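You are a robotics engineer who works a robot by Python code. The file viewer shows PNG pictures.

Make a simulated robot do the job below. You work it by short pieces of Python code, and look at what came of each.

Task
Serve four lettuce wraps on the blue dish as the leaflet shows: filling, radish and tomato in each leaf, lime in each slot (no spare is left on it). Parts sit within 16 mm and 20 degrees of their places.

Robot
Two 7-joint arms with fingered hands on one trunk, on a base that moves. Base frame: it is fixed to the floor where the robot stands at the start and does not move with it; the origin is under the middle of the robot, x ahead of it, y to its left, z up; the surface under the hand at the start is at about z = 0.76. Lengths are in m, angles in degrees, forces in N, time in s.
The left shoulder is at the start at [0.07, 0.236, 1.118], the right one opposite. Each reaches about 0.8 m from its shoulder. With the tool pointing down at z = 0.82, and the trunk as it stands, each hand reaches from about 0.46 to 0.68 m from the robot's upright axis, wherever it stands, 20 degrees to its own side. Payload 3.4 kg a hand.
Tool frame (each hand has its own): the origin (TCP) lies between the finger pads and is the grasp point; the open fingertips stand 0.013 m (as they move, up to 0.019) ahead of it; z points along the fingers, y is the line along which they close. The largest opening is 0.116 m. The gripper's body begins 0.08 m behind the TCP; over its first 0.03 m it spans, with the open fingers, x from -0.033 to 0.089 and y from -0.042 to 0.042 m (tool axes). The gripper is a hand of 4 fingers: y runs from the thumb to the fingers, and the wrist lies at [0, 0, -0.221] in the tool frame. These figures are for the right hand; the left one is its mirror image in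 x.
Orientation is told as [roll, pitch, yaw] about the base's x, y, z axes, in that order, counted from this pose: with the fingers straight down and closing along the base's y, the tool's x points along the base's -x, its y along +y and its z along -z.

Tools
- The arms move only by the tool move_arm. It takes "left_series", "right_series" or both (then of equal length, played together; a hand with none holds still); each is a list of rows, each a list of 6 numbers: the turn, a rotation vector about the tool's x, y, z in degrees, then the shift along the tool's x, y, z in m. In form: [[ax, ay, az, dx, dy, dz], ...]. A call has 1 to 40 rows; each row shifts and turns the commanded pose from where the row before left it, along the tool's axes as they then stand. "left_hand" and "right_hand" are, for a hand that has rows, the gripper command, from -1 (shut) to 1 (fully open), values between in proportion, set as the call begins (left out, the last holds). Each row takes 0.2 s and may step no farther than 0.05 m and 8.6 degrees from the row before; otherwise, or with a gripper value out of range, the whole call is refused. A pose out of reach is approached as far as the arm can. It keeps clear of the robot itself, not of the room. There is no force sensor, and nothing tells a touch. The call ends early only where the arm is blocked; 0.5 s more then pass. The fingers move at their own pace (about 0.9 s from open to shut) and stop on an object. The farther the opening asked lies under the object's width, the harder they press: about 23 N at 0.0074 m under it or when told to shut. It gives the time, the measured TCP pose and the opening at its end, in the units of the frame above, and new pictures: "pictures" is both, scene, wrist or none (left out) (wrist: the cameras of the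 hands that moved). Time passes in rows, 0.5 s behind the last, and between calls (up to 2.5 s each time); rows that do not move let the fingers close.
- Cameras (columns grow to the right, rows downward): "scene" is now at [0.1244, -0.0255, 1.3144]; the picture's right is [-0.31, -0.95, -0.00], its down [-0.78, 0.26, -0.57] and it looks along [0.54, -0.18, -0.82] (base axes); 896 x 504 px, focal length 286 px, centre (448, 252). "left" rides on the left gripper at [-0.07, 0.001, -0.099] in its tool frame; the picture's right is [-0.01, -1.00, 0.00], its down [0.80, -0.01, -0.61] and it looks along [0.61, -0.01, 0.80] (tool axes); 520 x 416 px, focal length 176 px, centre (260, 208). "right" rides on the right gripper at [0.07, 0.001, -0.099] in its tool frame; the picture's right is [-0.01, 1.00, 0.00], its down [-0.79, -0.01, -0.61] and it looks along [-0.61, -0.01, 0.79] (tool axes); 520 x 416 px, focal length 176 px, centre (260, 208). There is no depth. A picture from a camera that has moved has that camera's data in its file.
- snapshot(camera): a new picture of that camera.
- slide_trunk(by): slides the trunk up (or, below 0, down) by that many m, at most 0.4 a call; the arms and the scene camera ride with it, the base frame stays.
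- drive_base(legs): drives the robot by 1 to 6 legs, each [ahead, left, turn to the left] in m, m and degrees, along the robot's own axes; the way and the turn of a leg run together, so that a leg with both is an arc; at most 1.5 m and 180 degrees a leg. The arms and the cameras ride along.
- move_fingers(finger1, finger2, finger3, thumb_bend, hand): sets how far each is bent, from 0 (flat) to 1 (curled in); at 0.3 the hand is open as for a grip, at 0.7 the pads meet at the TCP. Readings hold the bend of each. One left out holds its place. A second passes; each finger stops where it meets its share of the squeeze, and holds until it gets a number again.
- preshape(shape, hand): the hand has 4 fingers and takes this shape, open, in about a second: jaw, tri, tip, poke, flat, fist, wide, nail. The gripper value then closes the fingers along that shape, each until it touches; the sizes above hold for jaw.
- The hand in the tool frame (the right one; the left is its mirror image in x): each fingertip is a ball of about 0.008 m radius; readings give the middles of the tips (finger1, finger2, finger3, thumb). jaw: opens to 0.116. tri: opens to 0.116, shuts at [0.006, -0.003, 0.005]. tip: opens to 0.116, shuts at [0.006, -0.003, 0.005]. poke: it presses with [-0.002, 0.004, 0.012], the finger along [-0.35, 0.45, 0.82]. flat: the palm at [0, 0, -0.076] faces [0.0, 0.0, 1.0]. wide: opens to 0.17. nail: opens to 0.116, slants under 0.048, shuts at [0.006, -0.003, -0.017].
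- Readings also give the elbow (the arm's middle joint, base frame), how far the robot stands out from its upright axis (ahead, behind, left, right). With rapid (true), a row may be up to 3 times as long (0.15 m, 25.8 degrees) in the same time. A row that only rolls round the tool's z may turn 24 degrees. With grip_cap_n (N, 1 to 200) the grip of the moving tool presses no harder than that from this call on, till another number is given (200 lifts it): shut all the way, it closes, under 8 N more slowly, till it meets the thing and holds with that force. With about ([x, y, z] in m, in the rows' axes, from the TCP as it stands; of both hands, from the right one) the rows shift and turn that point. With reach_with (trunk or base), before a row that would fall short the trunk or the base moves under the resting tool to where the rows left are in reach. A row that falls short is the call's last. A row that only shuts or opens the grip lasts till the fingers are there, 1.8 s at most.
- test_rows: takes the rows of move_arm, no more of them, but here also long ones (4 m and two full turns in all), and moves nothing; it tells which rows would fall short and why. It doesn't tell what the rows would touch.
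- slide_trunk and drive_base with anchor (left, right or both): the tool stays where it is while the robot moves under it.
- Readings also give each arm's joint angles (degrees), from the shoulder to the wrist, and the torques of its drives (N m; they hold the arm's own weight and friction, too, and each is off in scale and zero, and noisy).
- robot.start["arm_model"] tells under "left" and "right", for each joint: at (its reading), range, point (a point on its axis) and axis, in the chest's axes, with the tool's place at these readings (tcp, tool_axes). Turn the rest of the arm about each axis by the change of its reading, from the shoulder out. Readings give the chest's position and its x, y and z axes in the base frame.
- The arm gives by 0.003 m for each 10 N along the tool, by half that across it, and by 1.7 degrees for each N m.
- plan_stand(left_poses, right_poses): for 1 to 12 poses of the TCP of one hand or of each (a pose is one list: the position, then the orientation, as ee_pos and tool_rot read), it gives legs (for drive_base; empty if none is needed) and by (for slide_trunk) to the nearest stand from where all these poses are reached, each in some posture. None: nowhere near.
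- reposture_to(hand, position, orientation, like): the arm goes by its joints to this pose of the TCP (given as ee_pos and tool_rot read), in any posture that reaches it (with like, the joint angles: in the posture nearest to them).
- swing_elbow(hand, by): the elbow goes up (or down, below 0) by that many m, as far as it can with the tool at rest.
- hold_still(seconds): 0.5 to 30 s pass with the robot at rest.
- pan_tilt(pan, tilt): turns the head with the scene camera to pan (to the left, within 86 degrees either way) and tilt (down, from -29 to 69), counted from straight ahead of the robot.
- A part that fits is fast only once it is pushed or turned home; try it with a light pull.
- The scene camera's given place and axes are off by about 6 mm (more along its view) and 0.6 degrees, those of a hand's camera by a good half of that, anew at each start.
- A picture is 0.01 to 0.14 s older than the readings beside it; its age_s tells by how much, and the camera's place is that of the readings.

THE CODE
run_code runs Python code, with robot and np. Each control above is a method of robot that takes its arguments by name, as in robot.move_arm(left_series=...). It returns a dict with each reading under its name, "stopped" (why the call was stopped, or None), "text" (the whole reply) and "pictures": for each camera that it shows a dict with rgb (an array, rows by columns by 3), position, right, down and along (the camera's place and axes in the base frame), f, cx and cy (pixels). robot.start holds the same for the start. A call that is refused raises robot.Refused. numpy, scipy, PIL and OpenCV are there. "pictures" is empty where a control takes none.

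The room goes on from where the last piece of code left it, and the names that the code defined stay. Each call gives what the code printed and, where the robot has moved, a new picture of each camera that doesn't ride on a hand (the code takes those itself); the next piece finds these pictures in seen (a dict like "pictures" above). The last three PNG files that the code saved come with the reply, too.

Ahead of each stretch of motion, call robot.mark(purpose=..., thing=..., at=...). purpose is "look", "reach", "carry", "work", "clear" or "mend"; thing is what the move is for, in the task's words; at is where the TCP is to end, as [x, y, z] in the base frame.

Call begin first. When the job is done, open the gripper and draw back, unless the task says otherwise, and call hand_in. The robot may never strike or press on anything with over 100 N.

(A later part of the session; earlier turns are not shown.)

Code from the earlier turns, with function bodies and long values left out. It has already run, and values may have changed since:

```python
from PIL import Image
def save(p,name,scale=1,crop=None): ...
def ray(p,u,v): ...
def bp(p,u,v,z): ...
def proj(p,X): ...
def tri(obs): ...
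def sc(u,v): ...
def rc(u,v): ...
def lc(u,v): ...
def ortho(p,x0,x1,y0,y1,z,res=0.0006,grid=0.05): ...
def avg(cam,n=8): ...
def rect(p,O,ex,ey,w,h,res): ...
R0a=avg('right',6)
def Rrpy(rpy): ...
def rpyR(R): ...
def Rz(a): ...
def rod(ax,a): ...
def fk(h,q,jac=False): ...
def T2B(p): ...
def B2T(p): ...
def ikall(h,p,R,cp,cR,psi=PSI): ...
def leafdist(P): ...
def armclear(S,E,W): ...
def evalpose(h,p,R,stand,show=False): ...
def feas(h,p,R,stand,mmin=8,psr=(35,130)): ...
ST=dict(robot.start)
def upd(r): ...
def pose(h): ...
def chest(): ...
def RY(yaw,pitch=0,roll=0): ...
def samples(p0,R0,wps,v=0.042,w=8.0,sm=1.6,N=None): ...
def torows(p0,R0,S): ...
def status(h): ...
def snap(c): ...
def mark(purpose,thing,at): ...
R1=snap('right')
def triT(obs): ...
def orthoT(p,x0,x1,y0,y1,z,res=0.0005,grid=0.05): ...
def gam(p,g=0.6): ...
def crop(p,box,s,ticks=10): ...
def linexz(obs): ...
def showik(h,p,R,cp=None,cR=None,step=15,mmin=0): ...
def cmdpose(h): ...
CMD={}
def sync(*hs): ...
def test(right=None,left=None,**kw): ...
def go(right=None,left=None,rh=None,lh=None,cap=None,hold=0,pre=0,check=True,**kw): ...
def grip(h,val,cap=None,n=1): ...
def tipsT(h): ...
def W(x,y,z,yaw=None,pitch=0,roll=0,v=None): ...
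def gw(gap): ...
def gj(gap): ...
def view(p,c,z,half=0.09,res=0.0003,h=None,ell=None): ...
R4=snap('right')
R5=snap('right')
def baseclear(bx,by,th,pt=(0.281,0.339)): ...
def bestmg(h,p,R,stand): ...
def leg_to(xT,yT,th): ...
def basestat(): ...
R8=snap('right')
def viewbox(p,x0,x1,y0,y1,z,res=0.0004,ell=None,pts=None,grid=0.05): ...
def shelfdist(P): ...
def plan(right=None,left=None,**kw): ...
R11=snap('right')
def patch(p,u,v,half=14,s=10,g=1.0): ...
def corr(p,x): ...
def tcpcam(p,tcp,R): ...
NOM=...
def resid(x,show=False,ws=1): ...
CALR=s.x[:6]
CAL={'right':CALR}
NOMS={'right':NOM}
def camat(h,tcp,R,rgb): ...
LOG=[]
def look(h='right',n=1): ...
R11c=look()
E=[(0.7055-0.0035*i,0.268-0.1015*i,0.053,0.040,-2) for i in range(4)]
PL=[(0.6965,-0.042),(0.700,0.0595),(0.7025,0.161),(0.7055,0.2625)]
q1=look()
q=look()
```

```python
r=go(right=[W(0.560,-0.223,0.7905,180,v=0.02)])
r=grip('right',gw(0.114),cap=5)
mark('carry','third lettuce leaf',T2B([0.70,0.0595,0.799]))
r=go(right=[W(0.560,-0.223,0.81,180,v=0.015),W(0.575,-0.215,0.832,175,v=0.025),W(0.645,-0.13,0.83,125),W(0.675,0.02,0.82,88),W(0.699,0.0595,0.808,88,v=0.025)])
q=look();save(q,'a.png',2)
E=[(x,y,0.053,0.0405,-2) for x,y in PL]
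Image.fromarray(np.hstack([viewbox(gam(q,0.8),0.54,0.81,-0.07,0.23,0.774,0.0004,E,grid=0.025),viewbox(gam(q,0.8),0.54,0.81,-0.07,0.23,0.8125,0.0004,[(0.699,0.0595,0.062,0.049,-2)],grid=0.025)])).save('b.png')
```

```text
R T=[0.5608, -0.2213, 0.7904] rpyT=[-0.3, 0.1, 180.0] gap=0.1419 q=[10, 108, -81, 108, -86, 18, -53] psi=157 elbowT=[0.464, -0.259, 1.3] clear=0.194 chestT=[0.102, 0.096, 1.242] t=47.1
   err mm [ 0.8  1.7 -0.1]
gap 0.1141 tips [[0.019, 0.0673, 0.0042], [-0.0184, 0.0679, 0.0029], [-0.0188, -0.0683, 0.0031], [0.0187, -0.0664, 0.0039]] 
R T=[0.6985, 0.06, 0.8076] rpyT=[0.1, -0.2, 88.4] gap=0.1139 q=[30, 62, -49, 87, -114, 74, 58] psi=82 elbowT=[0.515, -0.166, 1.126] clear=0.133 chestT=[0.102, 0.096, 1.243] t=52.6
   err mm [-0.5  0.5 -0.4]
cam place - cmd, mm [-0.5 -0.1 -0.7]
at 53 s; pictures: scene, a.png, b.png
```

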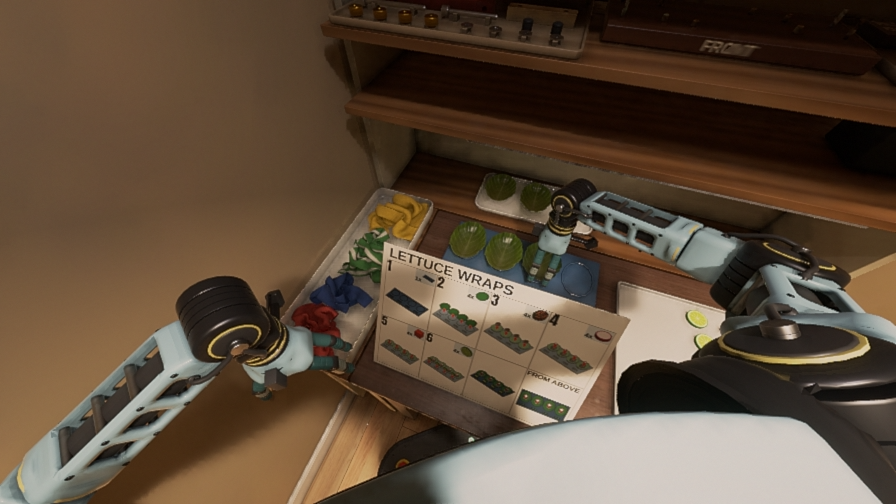

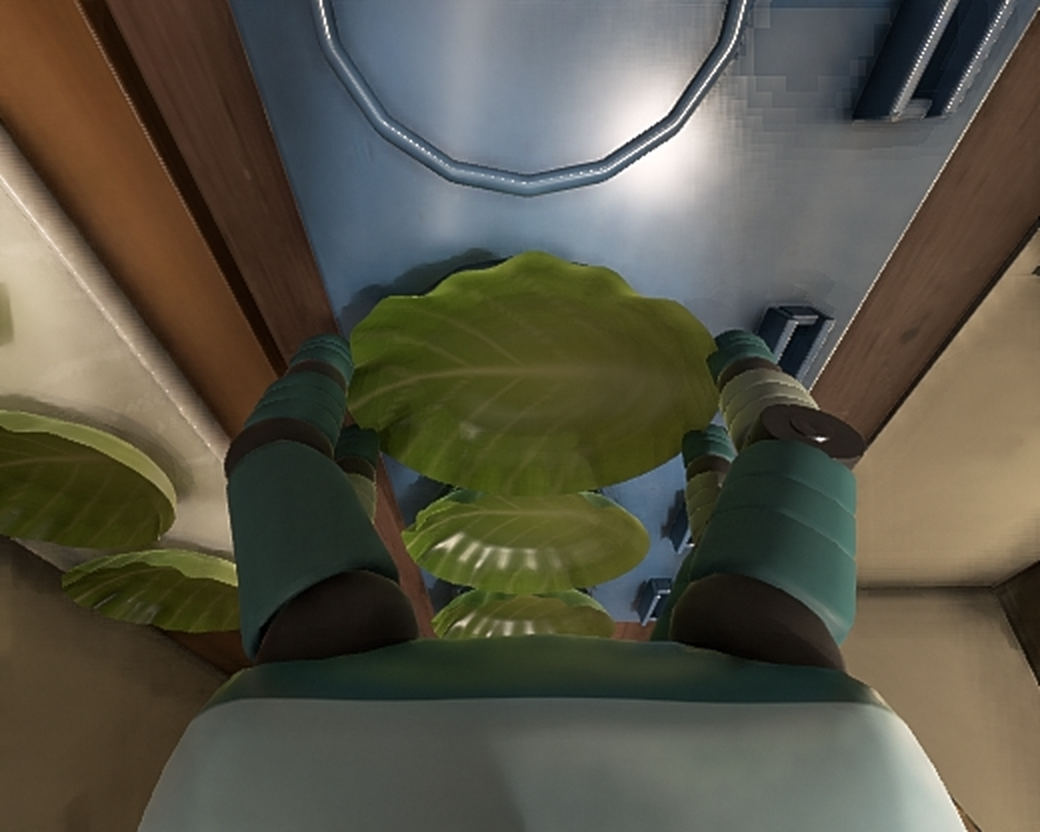

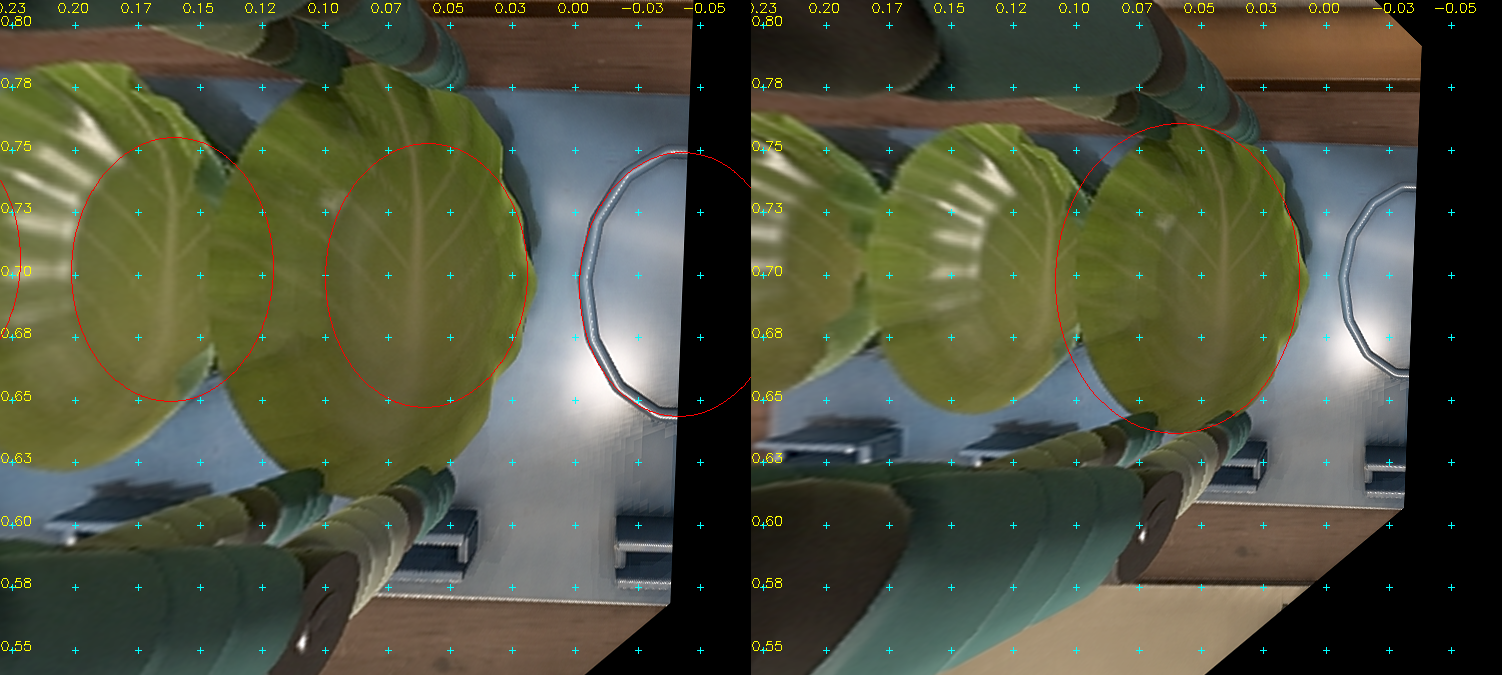

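```python
r=go(right=[W(0.7005,0.0605,0.7985,88,v=0.008)])
mark('clear','third lettuce leaf',T2B([0.665,-0.06,0.826]))
r=grip('right',gw(0.142))
q1=look()
mark('reach','fourth lettuce leaf',T2B([0.451,-0.225,0.789]))
r=go(right=[W(0.699,0.008,0.81,88,v=0.03),W(0.66,-0.07,0.826,105),W(0.57,-0.21,0.828,150),W(0.451,-0.225,0.824,180)])
q=look();save(q,'a.png',2)
Image.fromarray(np.hstack([viewbox(gam(q1,0.8),0.60,0.80,-0.04,0.22,0.803,0.00035,[(x,y,0.066,0.049,-2) for x,y in PL],grid=0.02)[:571],view(q,(0.451,-0.225),0.795,0.1,0.00035,'right',[(0.451,-0.225,0.049,0.066,0)])[:571]])).save('b.png')
```

```text
R T=[0.6995, 0.0622, 0.8001] rpyT=[-0.0, 0.1, 88.1] gap=0.1143 q=[30, 60, -49, 84, -115, 74, 58] psi=82 elbowT=[0.518, -0.165, 1.119] clear=0.130 chestT=[0.102, 0.096, 1.243] t=54.1
   err mm [-1.   1.7  1.6]
gap 0.1421 tips [[0.0193, 0.0798, -0.0027], [-0.0186, 0.0788, -0.0031], [-0.0189, -0.079, -0.0028], [0.0179, -0.0787, -0.0029]] 
cam place - cmd, mm [ 0.9 -0.4 -1.3]
R T=[0.4522, -0.2248, 0.8251] rpyT=[-0.1, 0.1, 179.9] gap=0.1425 q=[21, 120, -104, 128, -138, 13, -9] psi=168 elbowT=[0.423, -0.269, 1.349] clear=0.180 chestT=[0.103, 0.096, 1.243] t=58.7
   err mm [1.2 0.2 1.1]
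cam place - cmd, mm [ 1.2 -0.  -1.1]
at 59 s; pictures: scene, a.png, b.png
```

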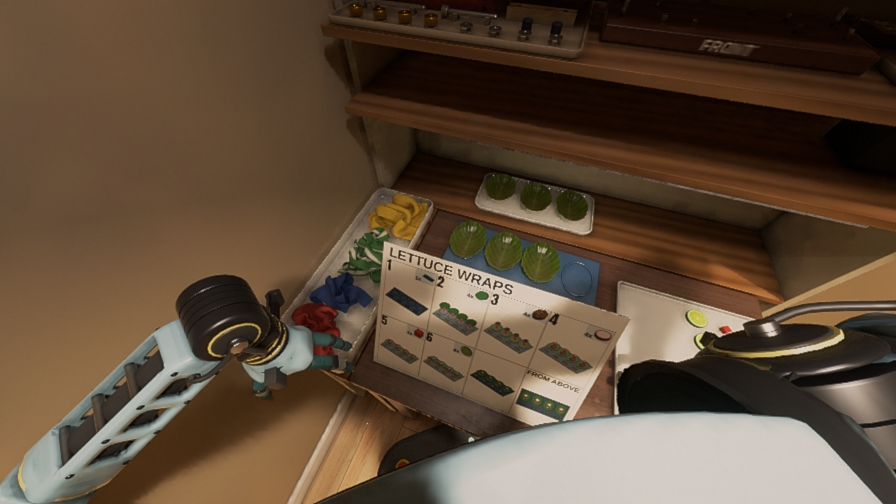

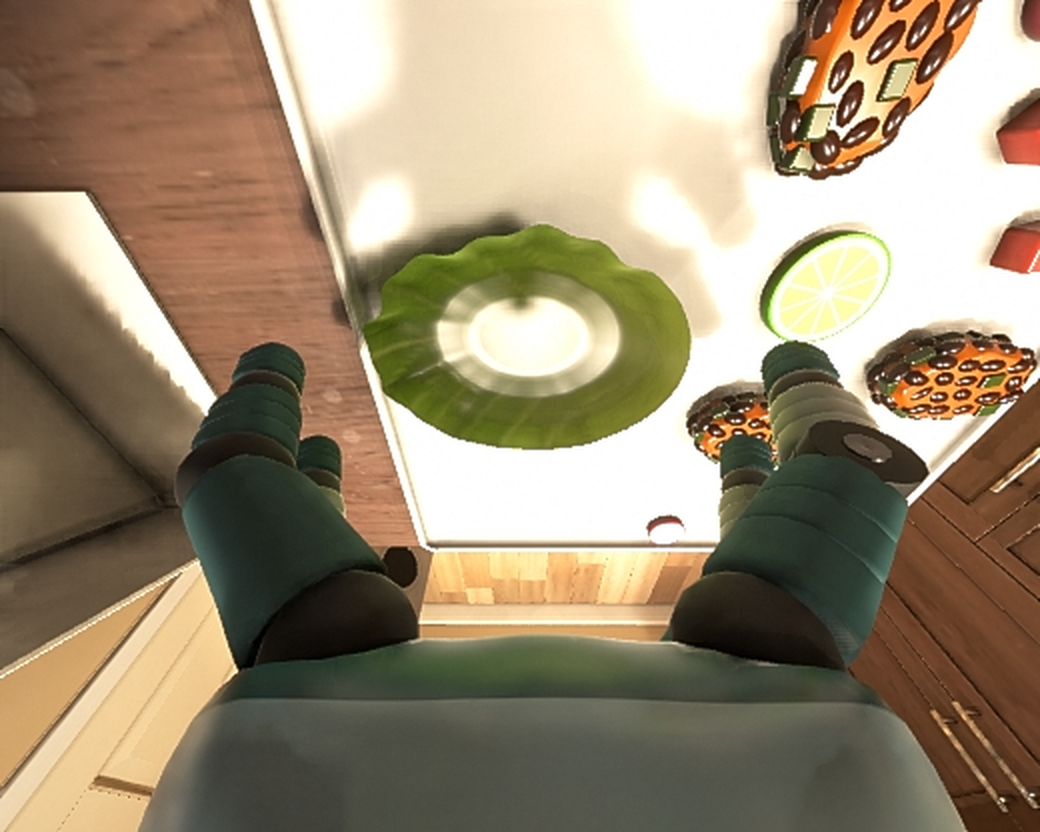

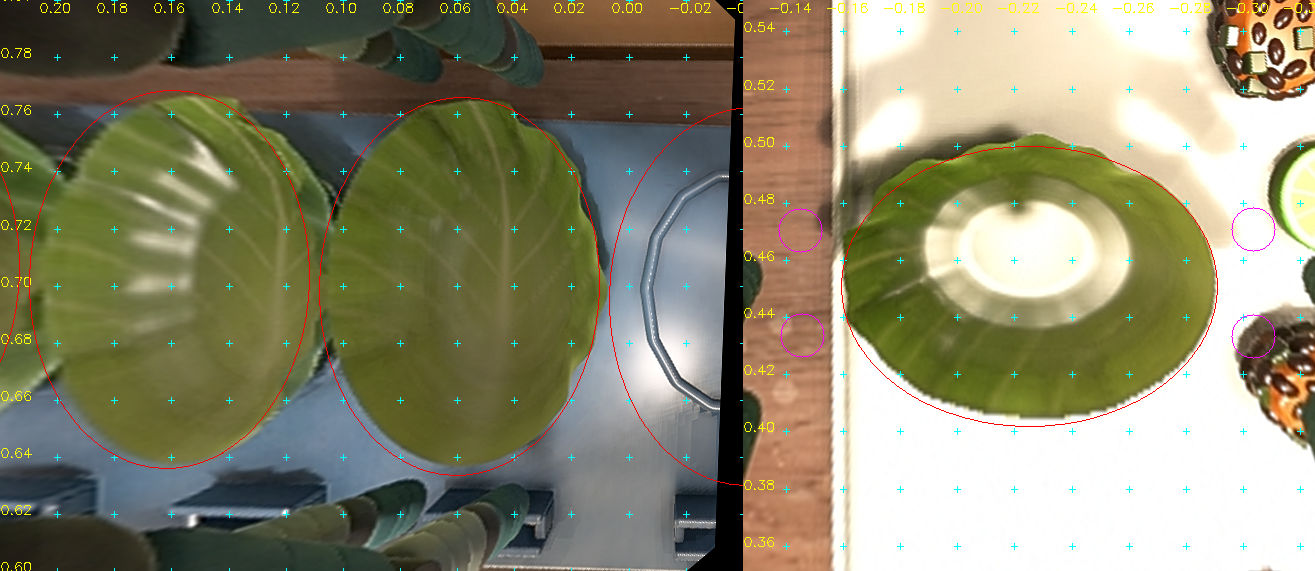

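```python
r=go(right=[W(0.452,-0.225,0.7895,180,v=0.02)])
r=grip('right',gw(0.114),cap=5)
mark('carry','fourth lettuce leaf',T2B([0.697,-0.041,0.798]))
r=go(right=[W(0.452,-0.225,0.805,180,v=0.015),W(0.48,-0.222,0.824,172,v=0.03),W(0.64,-0.17,0.826,120),W(0.68,-0.075,0.818,88),W(0.697,-0.041,0.808,88,v=0.022),W(0.697,-0.041,0.798,88,v=0.008)])
q=look();save(q,'a.png',2)
Image.fromarray(viewbox(gam(q,0.8),0.54,0.81,-0.17,0.13,0.803,0.0004,[(x,y,0.066,0.049,-2) for x,y in PL],grid=0.025)).save('b.png')
```

```text
R T=[0.4523, -0.2249, 0.7906] rpyT=[-0.1, 0.1, -179.7] gap=0.1425 q=[28, 113, -110, 123, -143, 15, -6] psi=167 elbowT=[0.426, -0.28, 1.312] clear=0.179 chestT=[0.103, 0.096, 1.243] t=59.9
   err mm [0.3 0.1 1.1]
gap 0.112 tips [[0.0191, 0.0659, 0.0041], [-0.0189, 0.0668, 0.0028], [-0.0187, -0.0663, 0.0032], [0.018, -0.0665, 0.0028]] 
R T=[0.6974, -0.0407, 0.7988] rpyT=[0.1, -0.1, 88.1] gap=0.1116 q=[20, 77, -49, 89, -103, 61, 51] psi=100 elbowT=[0.5, -0.221, 1.17] clear=0.168 chestT=[0.103, 0.096, 1.243] t=65.2
   err mm [0.4 0.3 0.8]
cam place - cmd, mm [ 0.3 -1.7 -0.5]
at 65 s; pictures: scene, a.png, b.png
```

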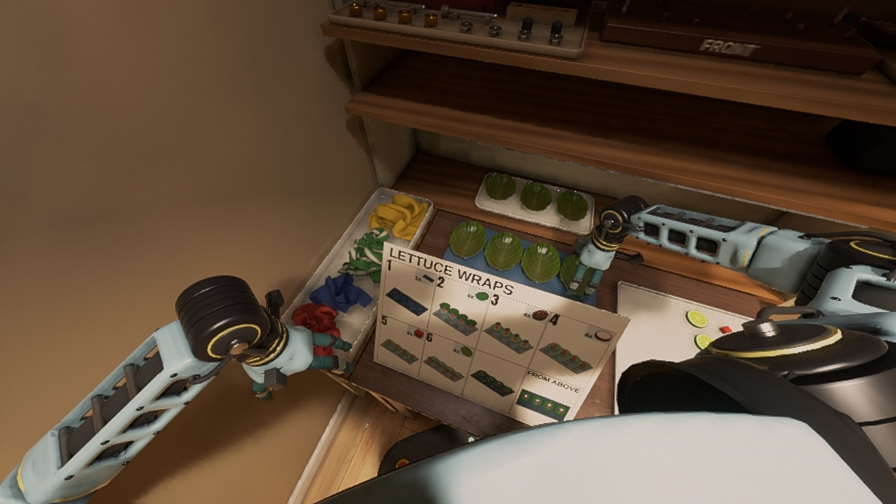

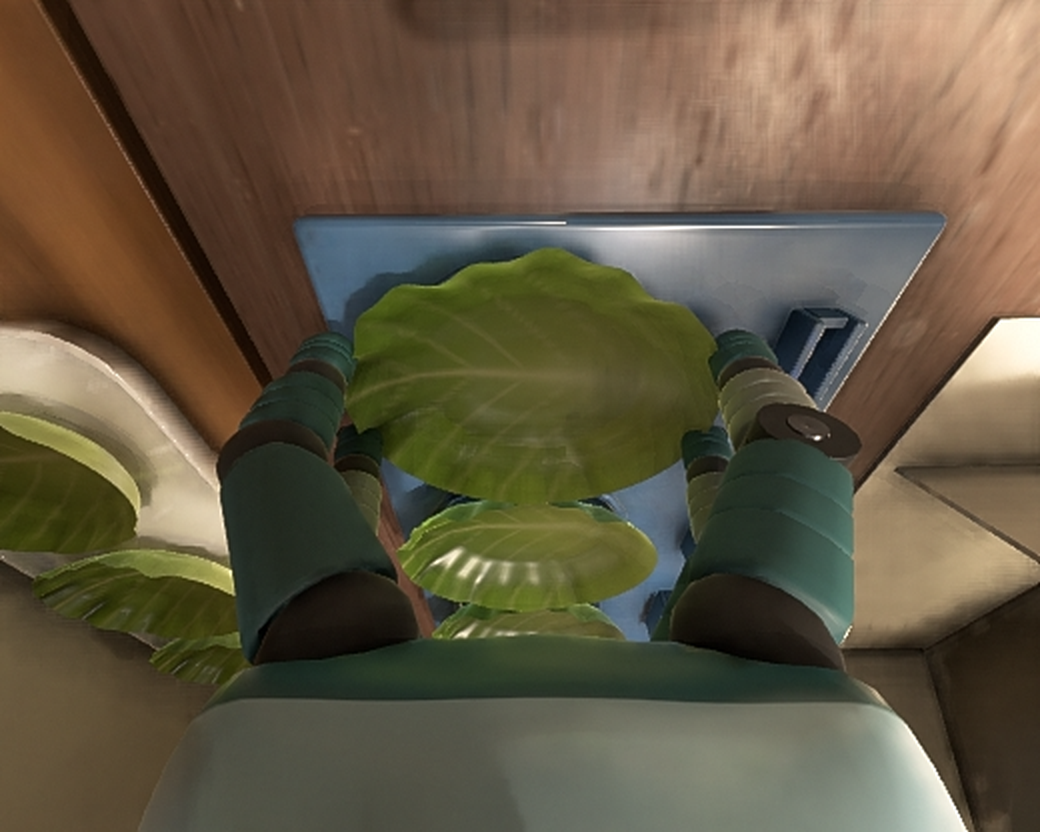

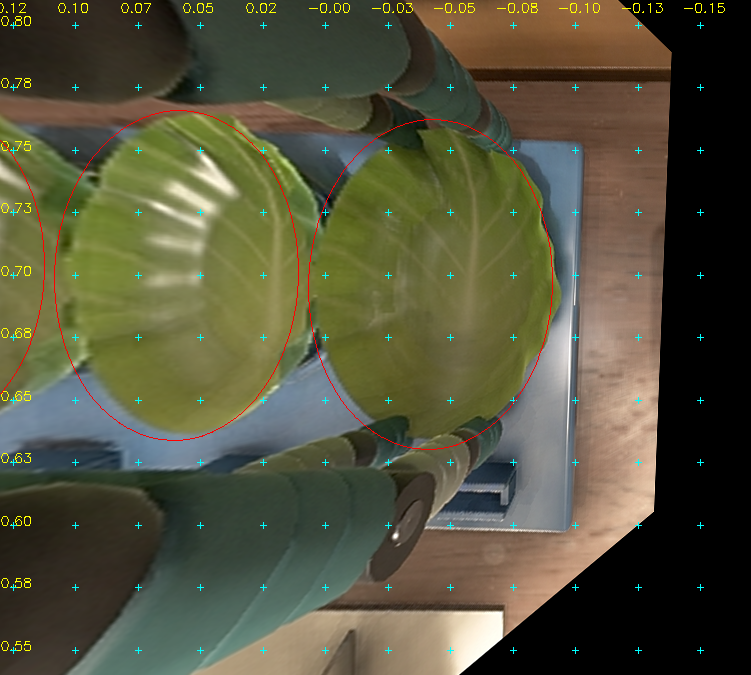

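```python
mark('clear','fourth lettuce leaf',T2B([0.696,-0.10,0.81]))
r=grip('right',gw(0.138))
q1=look()
cR=lambda p:corr(p,CALR)
qC,qB=LOG[3],LOG[6]
print([B2T(q['cmd'][0]).round(3) for q in LOG])
Image.fromarray(np.hstack([viewbox(p,0.27,0.73,-0.48,-0.28,0.782,0.0005,grid=0.025) for p in (cR(R1),cR(R0a),qC,qB)])).save('a.png')
Image.fromarray(np.hstack([crop(gam(R5,0.8),(20,235,120,300),8),crop(gam(qB,1.0),(425,155,520,220),8)])).save('b.png')
```

```text
gap 0.1394 tips [[0.0195, 0.076, -0.0019], [-0.0191, 0.0773, -0.0025], [-0.0193, -0.0772, -0.002], [0.0192, -0.0757, -0.0015]] 
cam place - cmd, mm [ 0.2 -1.9 -0.6]
[array([ 0.668, -0.222,  0.828]), array([0.7  , 0.167, 0.806]), array([0.703, 0.162, 0.798]), array([ 0.559, -0.224,  0.826]), array([0.699, 0.06 , 0.808]), array([0.7  , 0.06 , 0.799]), array([ 0.451, -0.225,  0.824]), array([ 0.697, -0.041,  0.798]), array([ 0.697, -0.041,  0.798])]
at 66 s; pictures: scene, a.png, b.png
```

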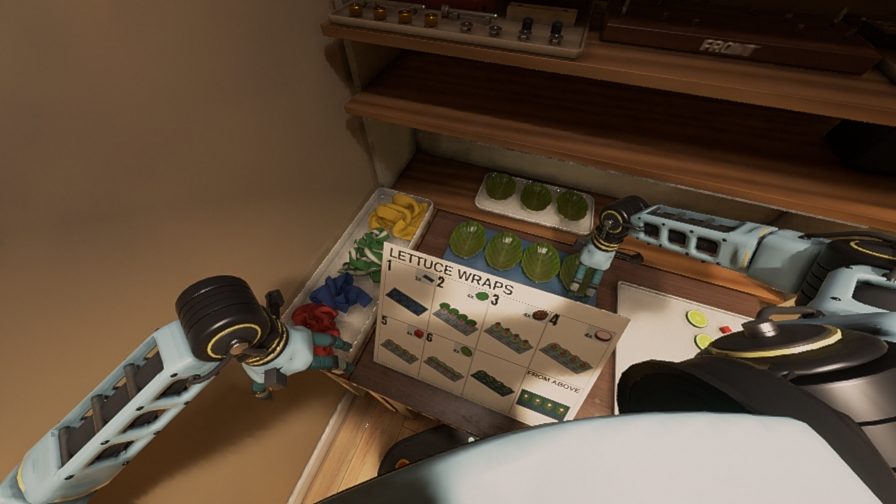

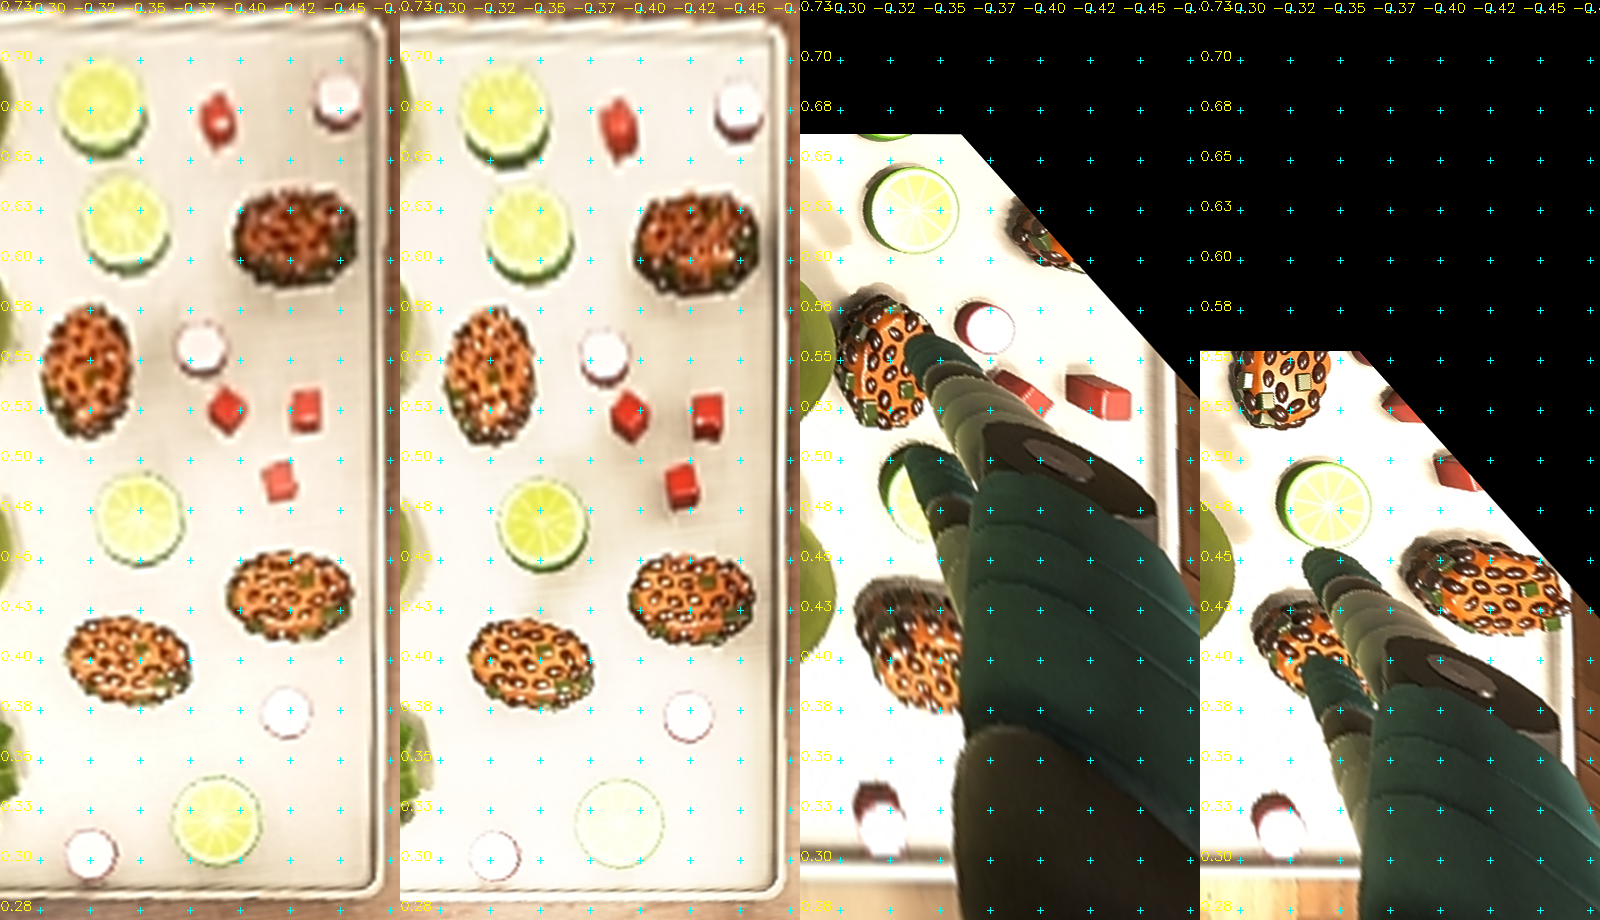

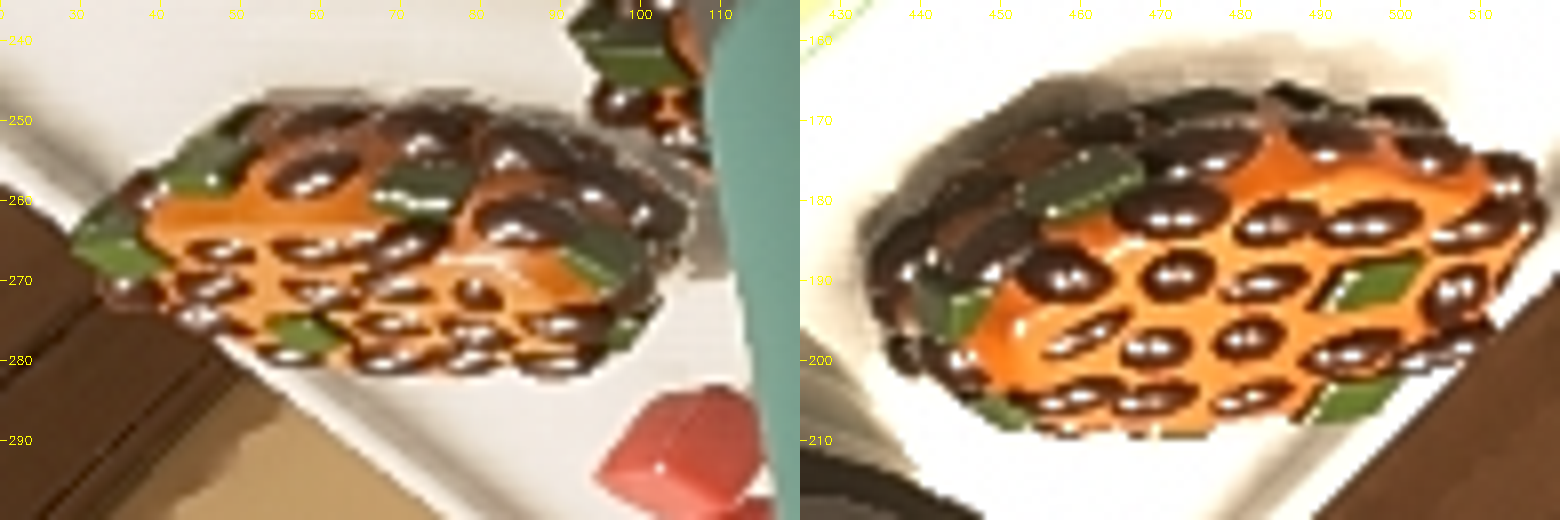

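```python
print(triT([(cR(R5),58.5,276.5),(qB,497,190),(cR(R1),*proj(cR(R1),T2B([0.440,-0.433,0.782])))]))
mark('reach','first filling',T2B([0.612,-0.427,0.785]))
r=go(right=[W(0.695,-0.095,0.81,88,v=0.03),W(0.67,-0.2,0.825,90),W(0.612,-0.427,0.82,91)])
q=look();save(q,'a.png',2)
Image.fromarray(np.hstack([viewbox(gam(q1,0.8),0.60,0.80,-0.14,0.12,0.80,0.00035,[(x,y,0.066,0.049,-2) for x,y in PL],grid=0.02)[:571],view(q,(0.612,-0.427),0.78,0.06,0.00021,None,[(0.612,-0.427,0.033,0.022,91)])[:571]])).save('b.png')
```

```text
(array([ 0.4385, -0.4342,  0.7864]), [[-0.2, 1.5], [-3.7, 0.2], [-0.6, -0.0]])
R T=[0.6129, -0.4274, 0.821] rpyT=[0.2, -0.3, 91.2] gap=0.1396 q=[25, 100, -107, 59, -12, 41, -46] psi=172 elbowT=[0.464, -0.271, 1.257] clear=0.262 chestT=[0.102, 0.095, 1.243] t=69.3
   err mm [ 0.9 -0.4  1. ]
cam place - cmd, mm [ 0.8 -2.6  0.1]
at 69 s; pictures: scene, a.png, b.png
```

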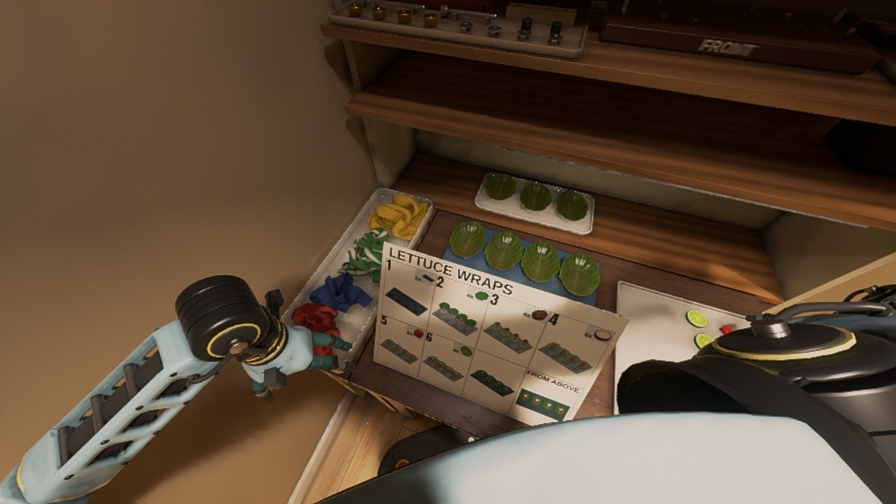

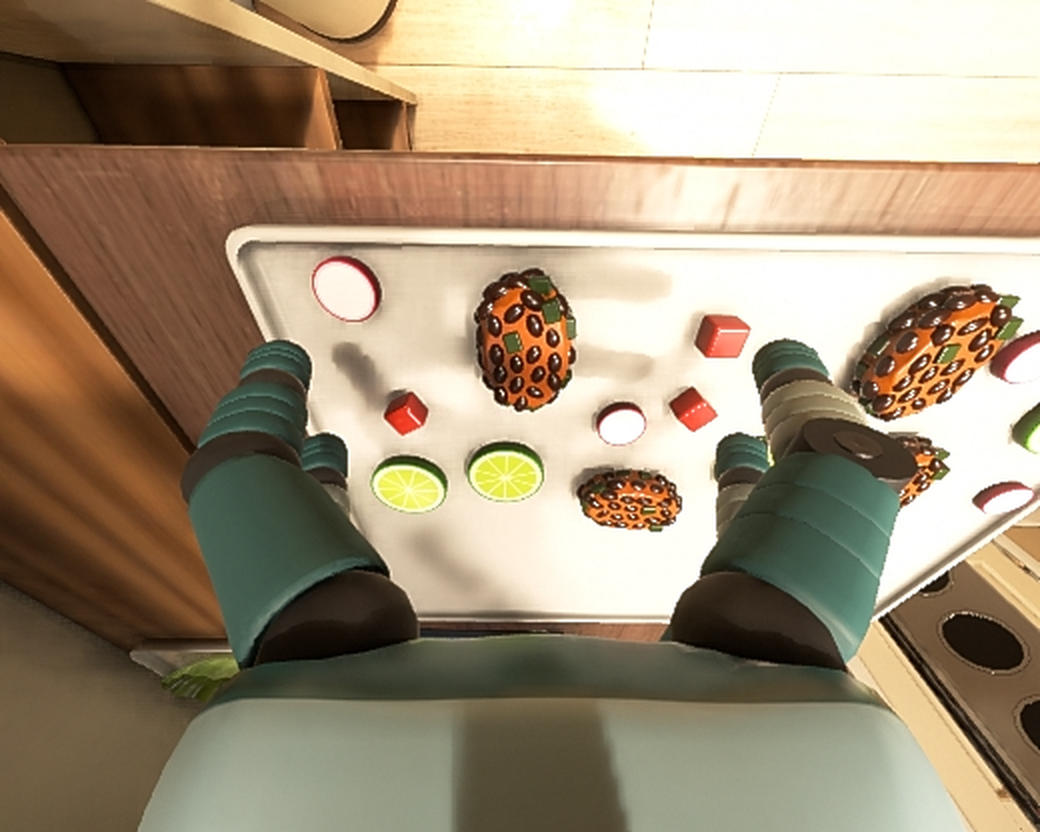

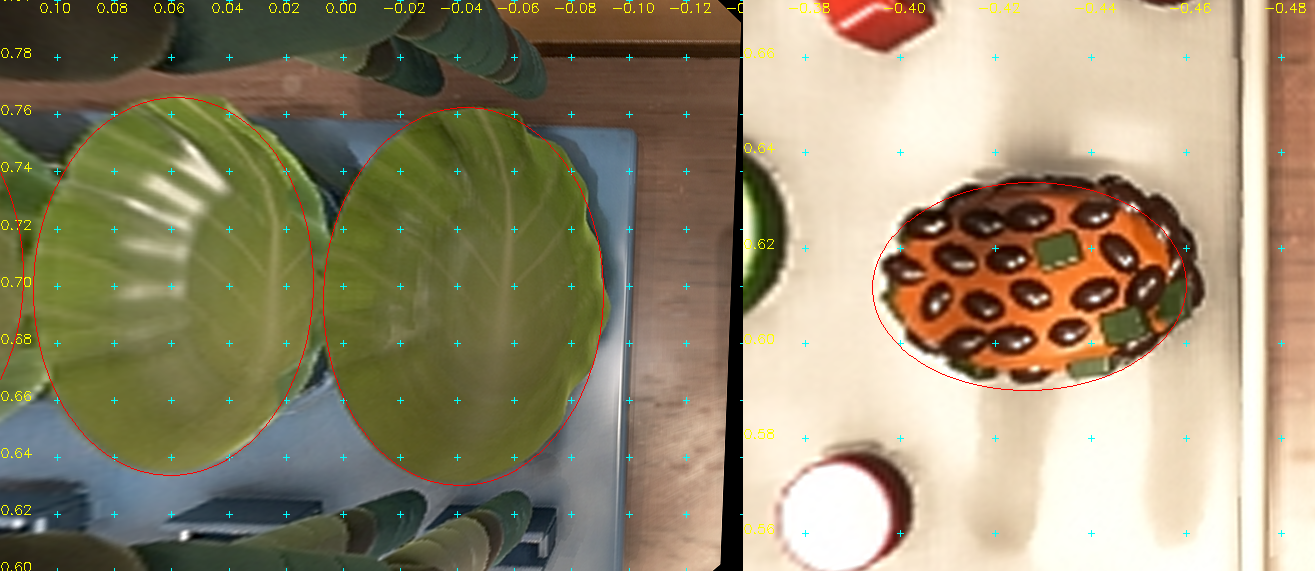

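```python
QF4=q
r=go(right=[W(0.6135,-0.4285,0.805,93,v=0.008),W(0.6135,-0.4285,0.786,93,v=0.01)],rh=gw(0.056))
print(ST['right_fingertips']);print(tipsT('right'))
q=look();save(q,'a.png',2)
```

```text
R T=[0.6126, -0.4281, 0.7851] rpyT=[0.0, 0.0, 93.1] gap=0.0497 q=[24, 91, -112, 51, -3, 41, -53] psi=178 elbowT=[0.47, -0.26, 1.22] clear=0.248 chestT=[0.102, 0.095, 1.243] t=71.2
   err mm [-0.9  0.4 -0.9]
[[0.0191, 0.0324, 0.0053], [-0.0187, 0.0327, 0.0043], [-0.0195, -0.0328, 0.0037], [0.0191, -0.0331, 0.004]]
[[ 0.5812 -0.449   0.7798]
 [ 0.5789 -0.4112  0.7808]
 [ 0.6443 -0.4069  0.7814]
 [ 0.6467 -0.4454  0.7811]]
cam place - cmd, mm [ 1.7 -0.8 -1. ]
at 71 s; pictures: scene, a.png
```

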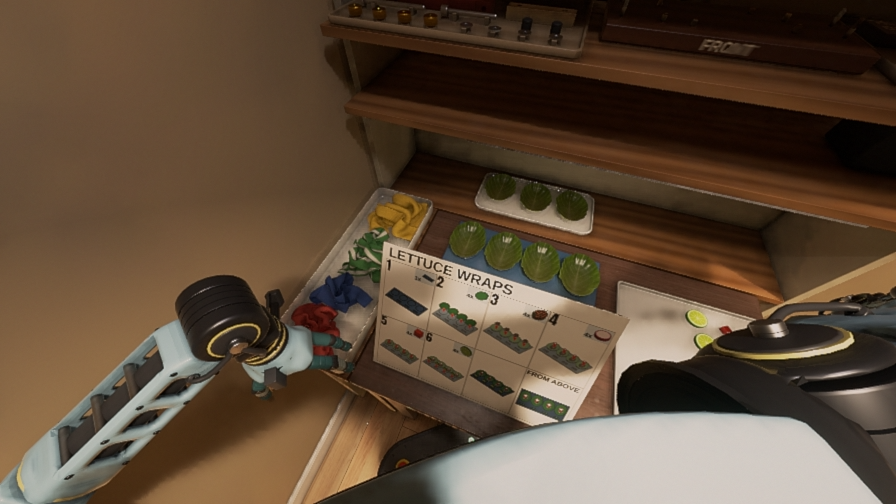

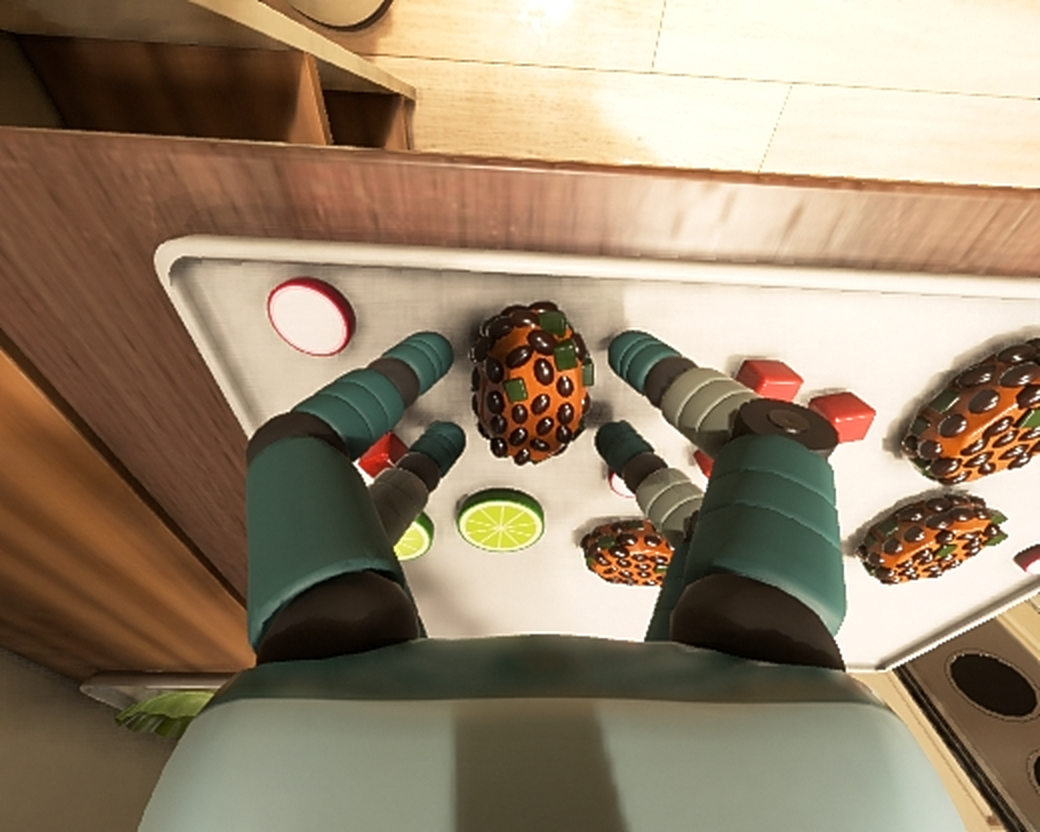

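```python
r=go(right=[W(0.6135,-0.4285,0.7835,93,v=0.01)],sm=0.5)
r=grip('right',-1,cap=5)
qa=look()
mark('carry','first filling',T2B([0.7055,0.2625,0.796]))
r=go(right=[W(0.6135,-0.4285,0.80,93,v=0.012),W(0.62,-0.40,0.825,98,v=0.025),W(0.66,-0.16,0.834,140)])
print(ST['right_fingertips'])
q=look();Image.fromarray(np.hstack([crop(p,(190,120,340,270),5,0) for p in (qa,q)])).save('a.png')
```

```text
R T=[0.6138, -0.4292, 0.783] rpyT=[0.1, -0.1, 93.1] gap=0.0551 q=[24, 91, -112, 50, -2, 41, -53] psi=179 elbowT=[0.473, -0.258, 1.218] clear=0.246 chestT=[0.102, 0.095, 1.243] t=71.9
   err mm [ 0.3 -0.7 -0.5]
gap 0.0329 tips [[0.0191, 0.0239, 0.0047], [-0.0192, 0.024, 0.0043], [-0.0193, -0.0238, 0.0056], [0.0185, -0.0237, 0.004]] 
cam place - cmd, mm [ 0.5 -0.9 -0.3]
R T=[0.6609, -0.1594, 0.8348] rpyT=[-0.2, -0.1, 139.9] gap=0.0332 q=[14, 103, -62, 100, -81, 41, -15] psi=133 elbowT=[0.474, -0.256, 1.28] clear=0.215 chestT=[0.102, 0.097, 1.24] t=76.9
   err mm [0.9 0.6 0.8]
[[0.0191, 0.0239, 0.0047], [-0.0192, 0.024, 0.0043], [-0.0189, -0.0228, 0.0046], [0.0185, -0.0237, 0.004]]
cam place - cmd, mm [-1.6 -1.2 -0.2]
at 77 s; pictures: scene, a.png
```

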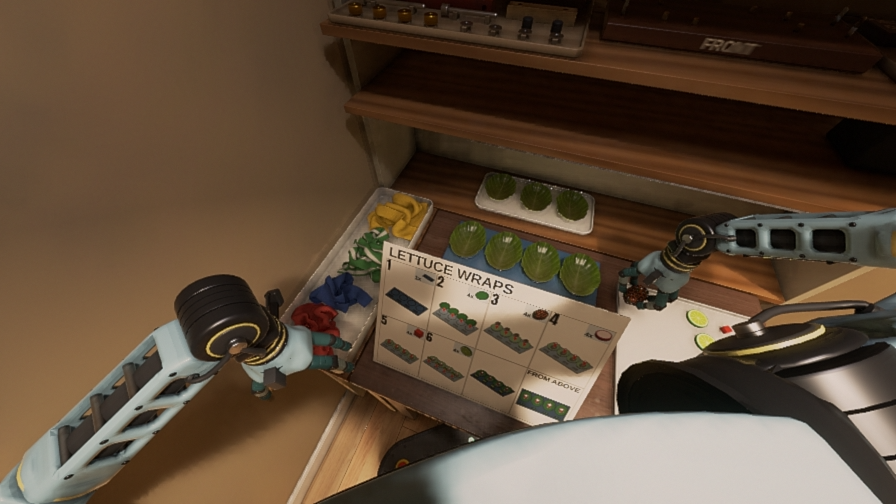

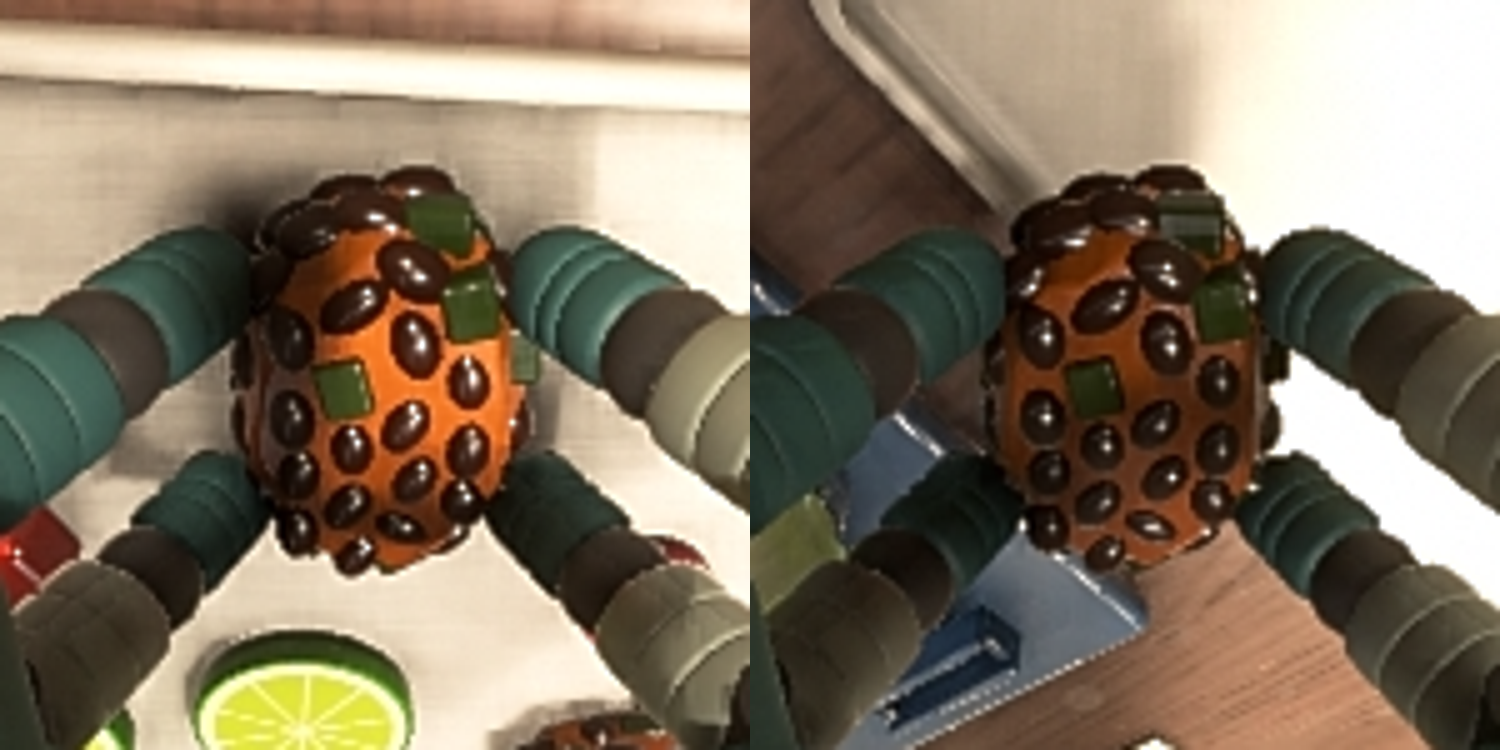

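```python
r=go(right=[W(0.67,0.10,0.832,175),W(0.678,0.25,0.83,178),W(0.686,0.263,0.82,178,v=0.02),W(0.7055,0.263,0.805,178,v=0.018),W(0.7055,0.263,0.7965,178,v=0.008)])
q=look();save(q,'a.png',2)
Image.fromarray(np.hstack([view(gam(q,0.8),PL[3],0.80,0.08,0.00025,None,[(*PL[3],0.066,0.049,-2),(*PL[3],0.03,0.019,-2)])])).save('b.png')
```

```text
R T=[0.7055, 0.263, 0.7969] rpyT=[-0.1, -0.2, 178.1] gap=0.0329 q=[54, 22, -59, 47, -124, 78, -31] psi=60 elbowT=[0.52, 0.03, 1.101] clear=0.093 chestT=[0.103, 0.098, 1.244] t=81.1
   err mm [ 0.  -0.   0.4]
cam place - cmd, mm [-0.8 -1.6  0. ]
at 81 s; pictures: scene, a.png, b.png
```

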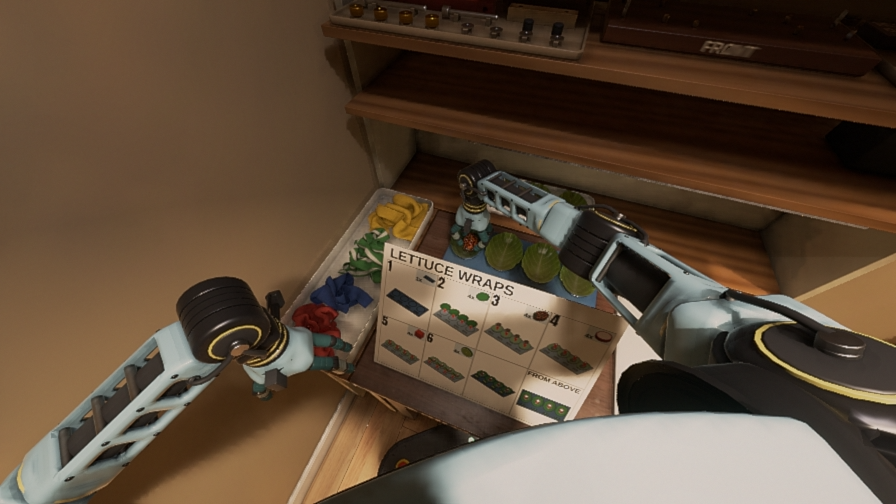

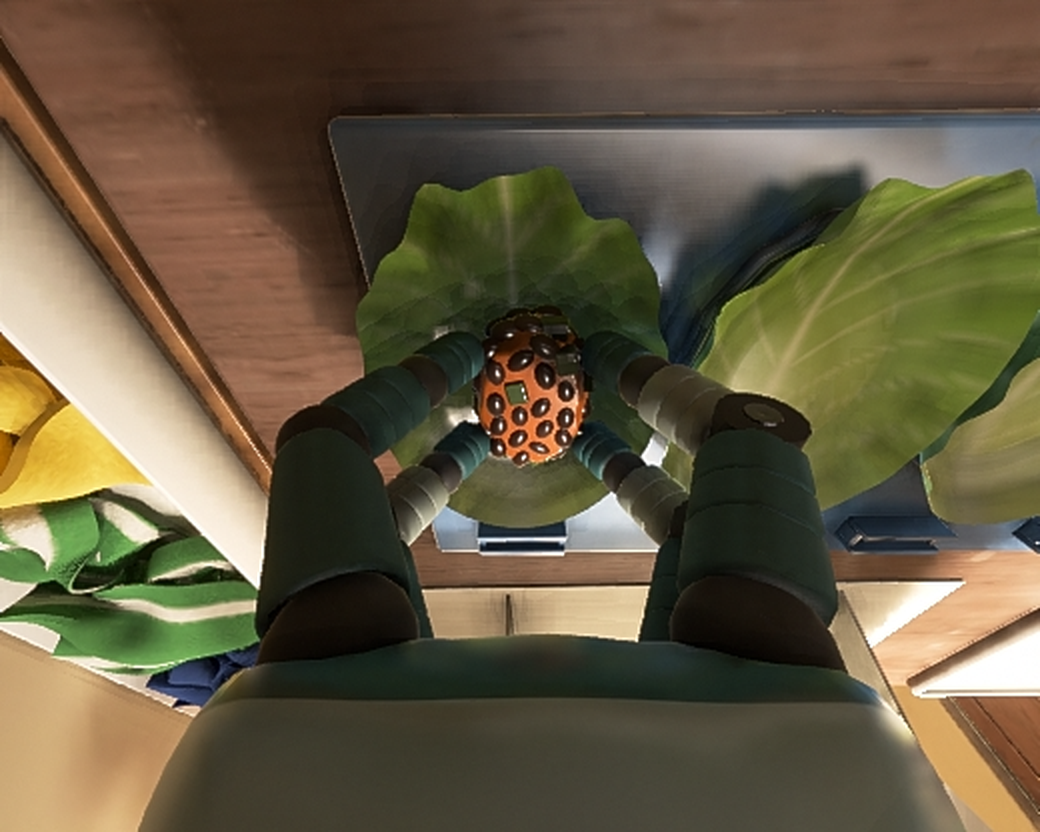

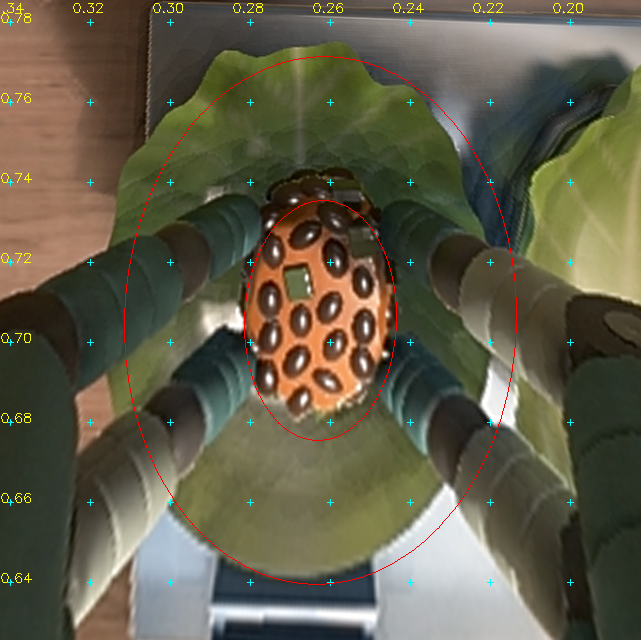

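```python
r=go(right=[W(0.7055,0.267,0.795,178,v=0.008)],sm=0.5)
mark('clear','first filling',T2B([0.675,0.25,0.83]))
r=grip('right',gw(0.048))
q1=look()
mark('reach','second filling',T2B([0.546,-0.324,0.7835]))
r=go(right=[W(0.7055,0.267,0.807,178,v=0.012),W(0.676,0.262,0.831,178,v=0.025),W(0.66,-0.12,0.83,178),W(0.547,-0.324,0.812,178)])
q=look();save(q,'a.png',2)
Image.fromarray(np.hstack([view(gam(q1,0.8),PL[3],0.797,0.08,0.00025,None,[(*PL[3],0.066,0.049,-2),(*PL[3],0.03,0.019,-2)])[:640],view(q,(0.547,-0.324),0.78,0.064,0.0002,'right',[(0.547,-0.324,0.033,0.021,178)])[:640]])).save('b.png')
```

```text
R T=[0.7064, 0.2665, 0.7968] rpyT=[-0.1, -0.2, 178.1] gap=0.0329 q=[54, 21, -59, 45, -124, 77, -31] psi=61 elbowT=[0.523, 0.036, 1.101] clear=0.094 chestT=[0.102, 0.098, 1.244] t=81.9
   err mm [ 0.9 -0.5  1.8]
gap 0.0469 tips [[0.0182, 0.0326, 0.0037], [-0.0189, 0.0306, 0.0051], [-0.0183, -0.0315, 0.0042], [0.0176, -0.031, 0.0046]] 
cam place - cmd, mm [-0.5  0.6  3.2]
R T=[0.5469, -0.324, 0.8125] rpyT=[-0.1, -0.2, 178.1] gap=0.0476 q=[30, 114, -105, 97, -49, 21, -98] psi=162 elbowT=[0.427, -0.281, 1.31] clear=0.275 chestT=[0.102, 0.095, 1.242] t=88.9
   err mm [-0.1 -0.   0.5]
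cam place - cmd, mm [ 0.  -1.7  0.4]
at 89 s; pictures: scene, a.png, b.png
```

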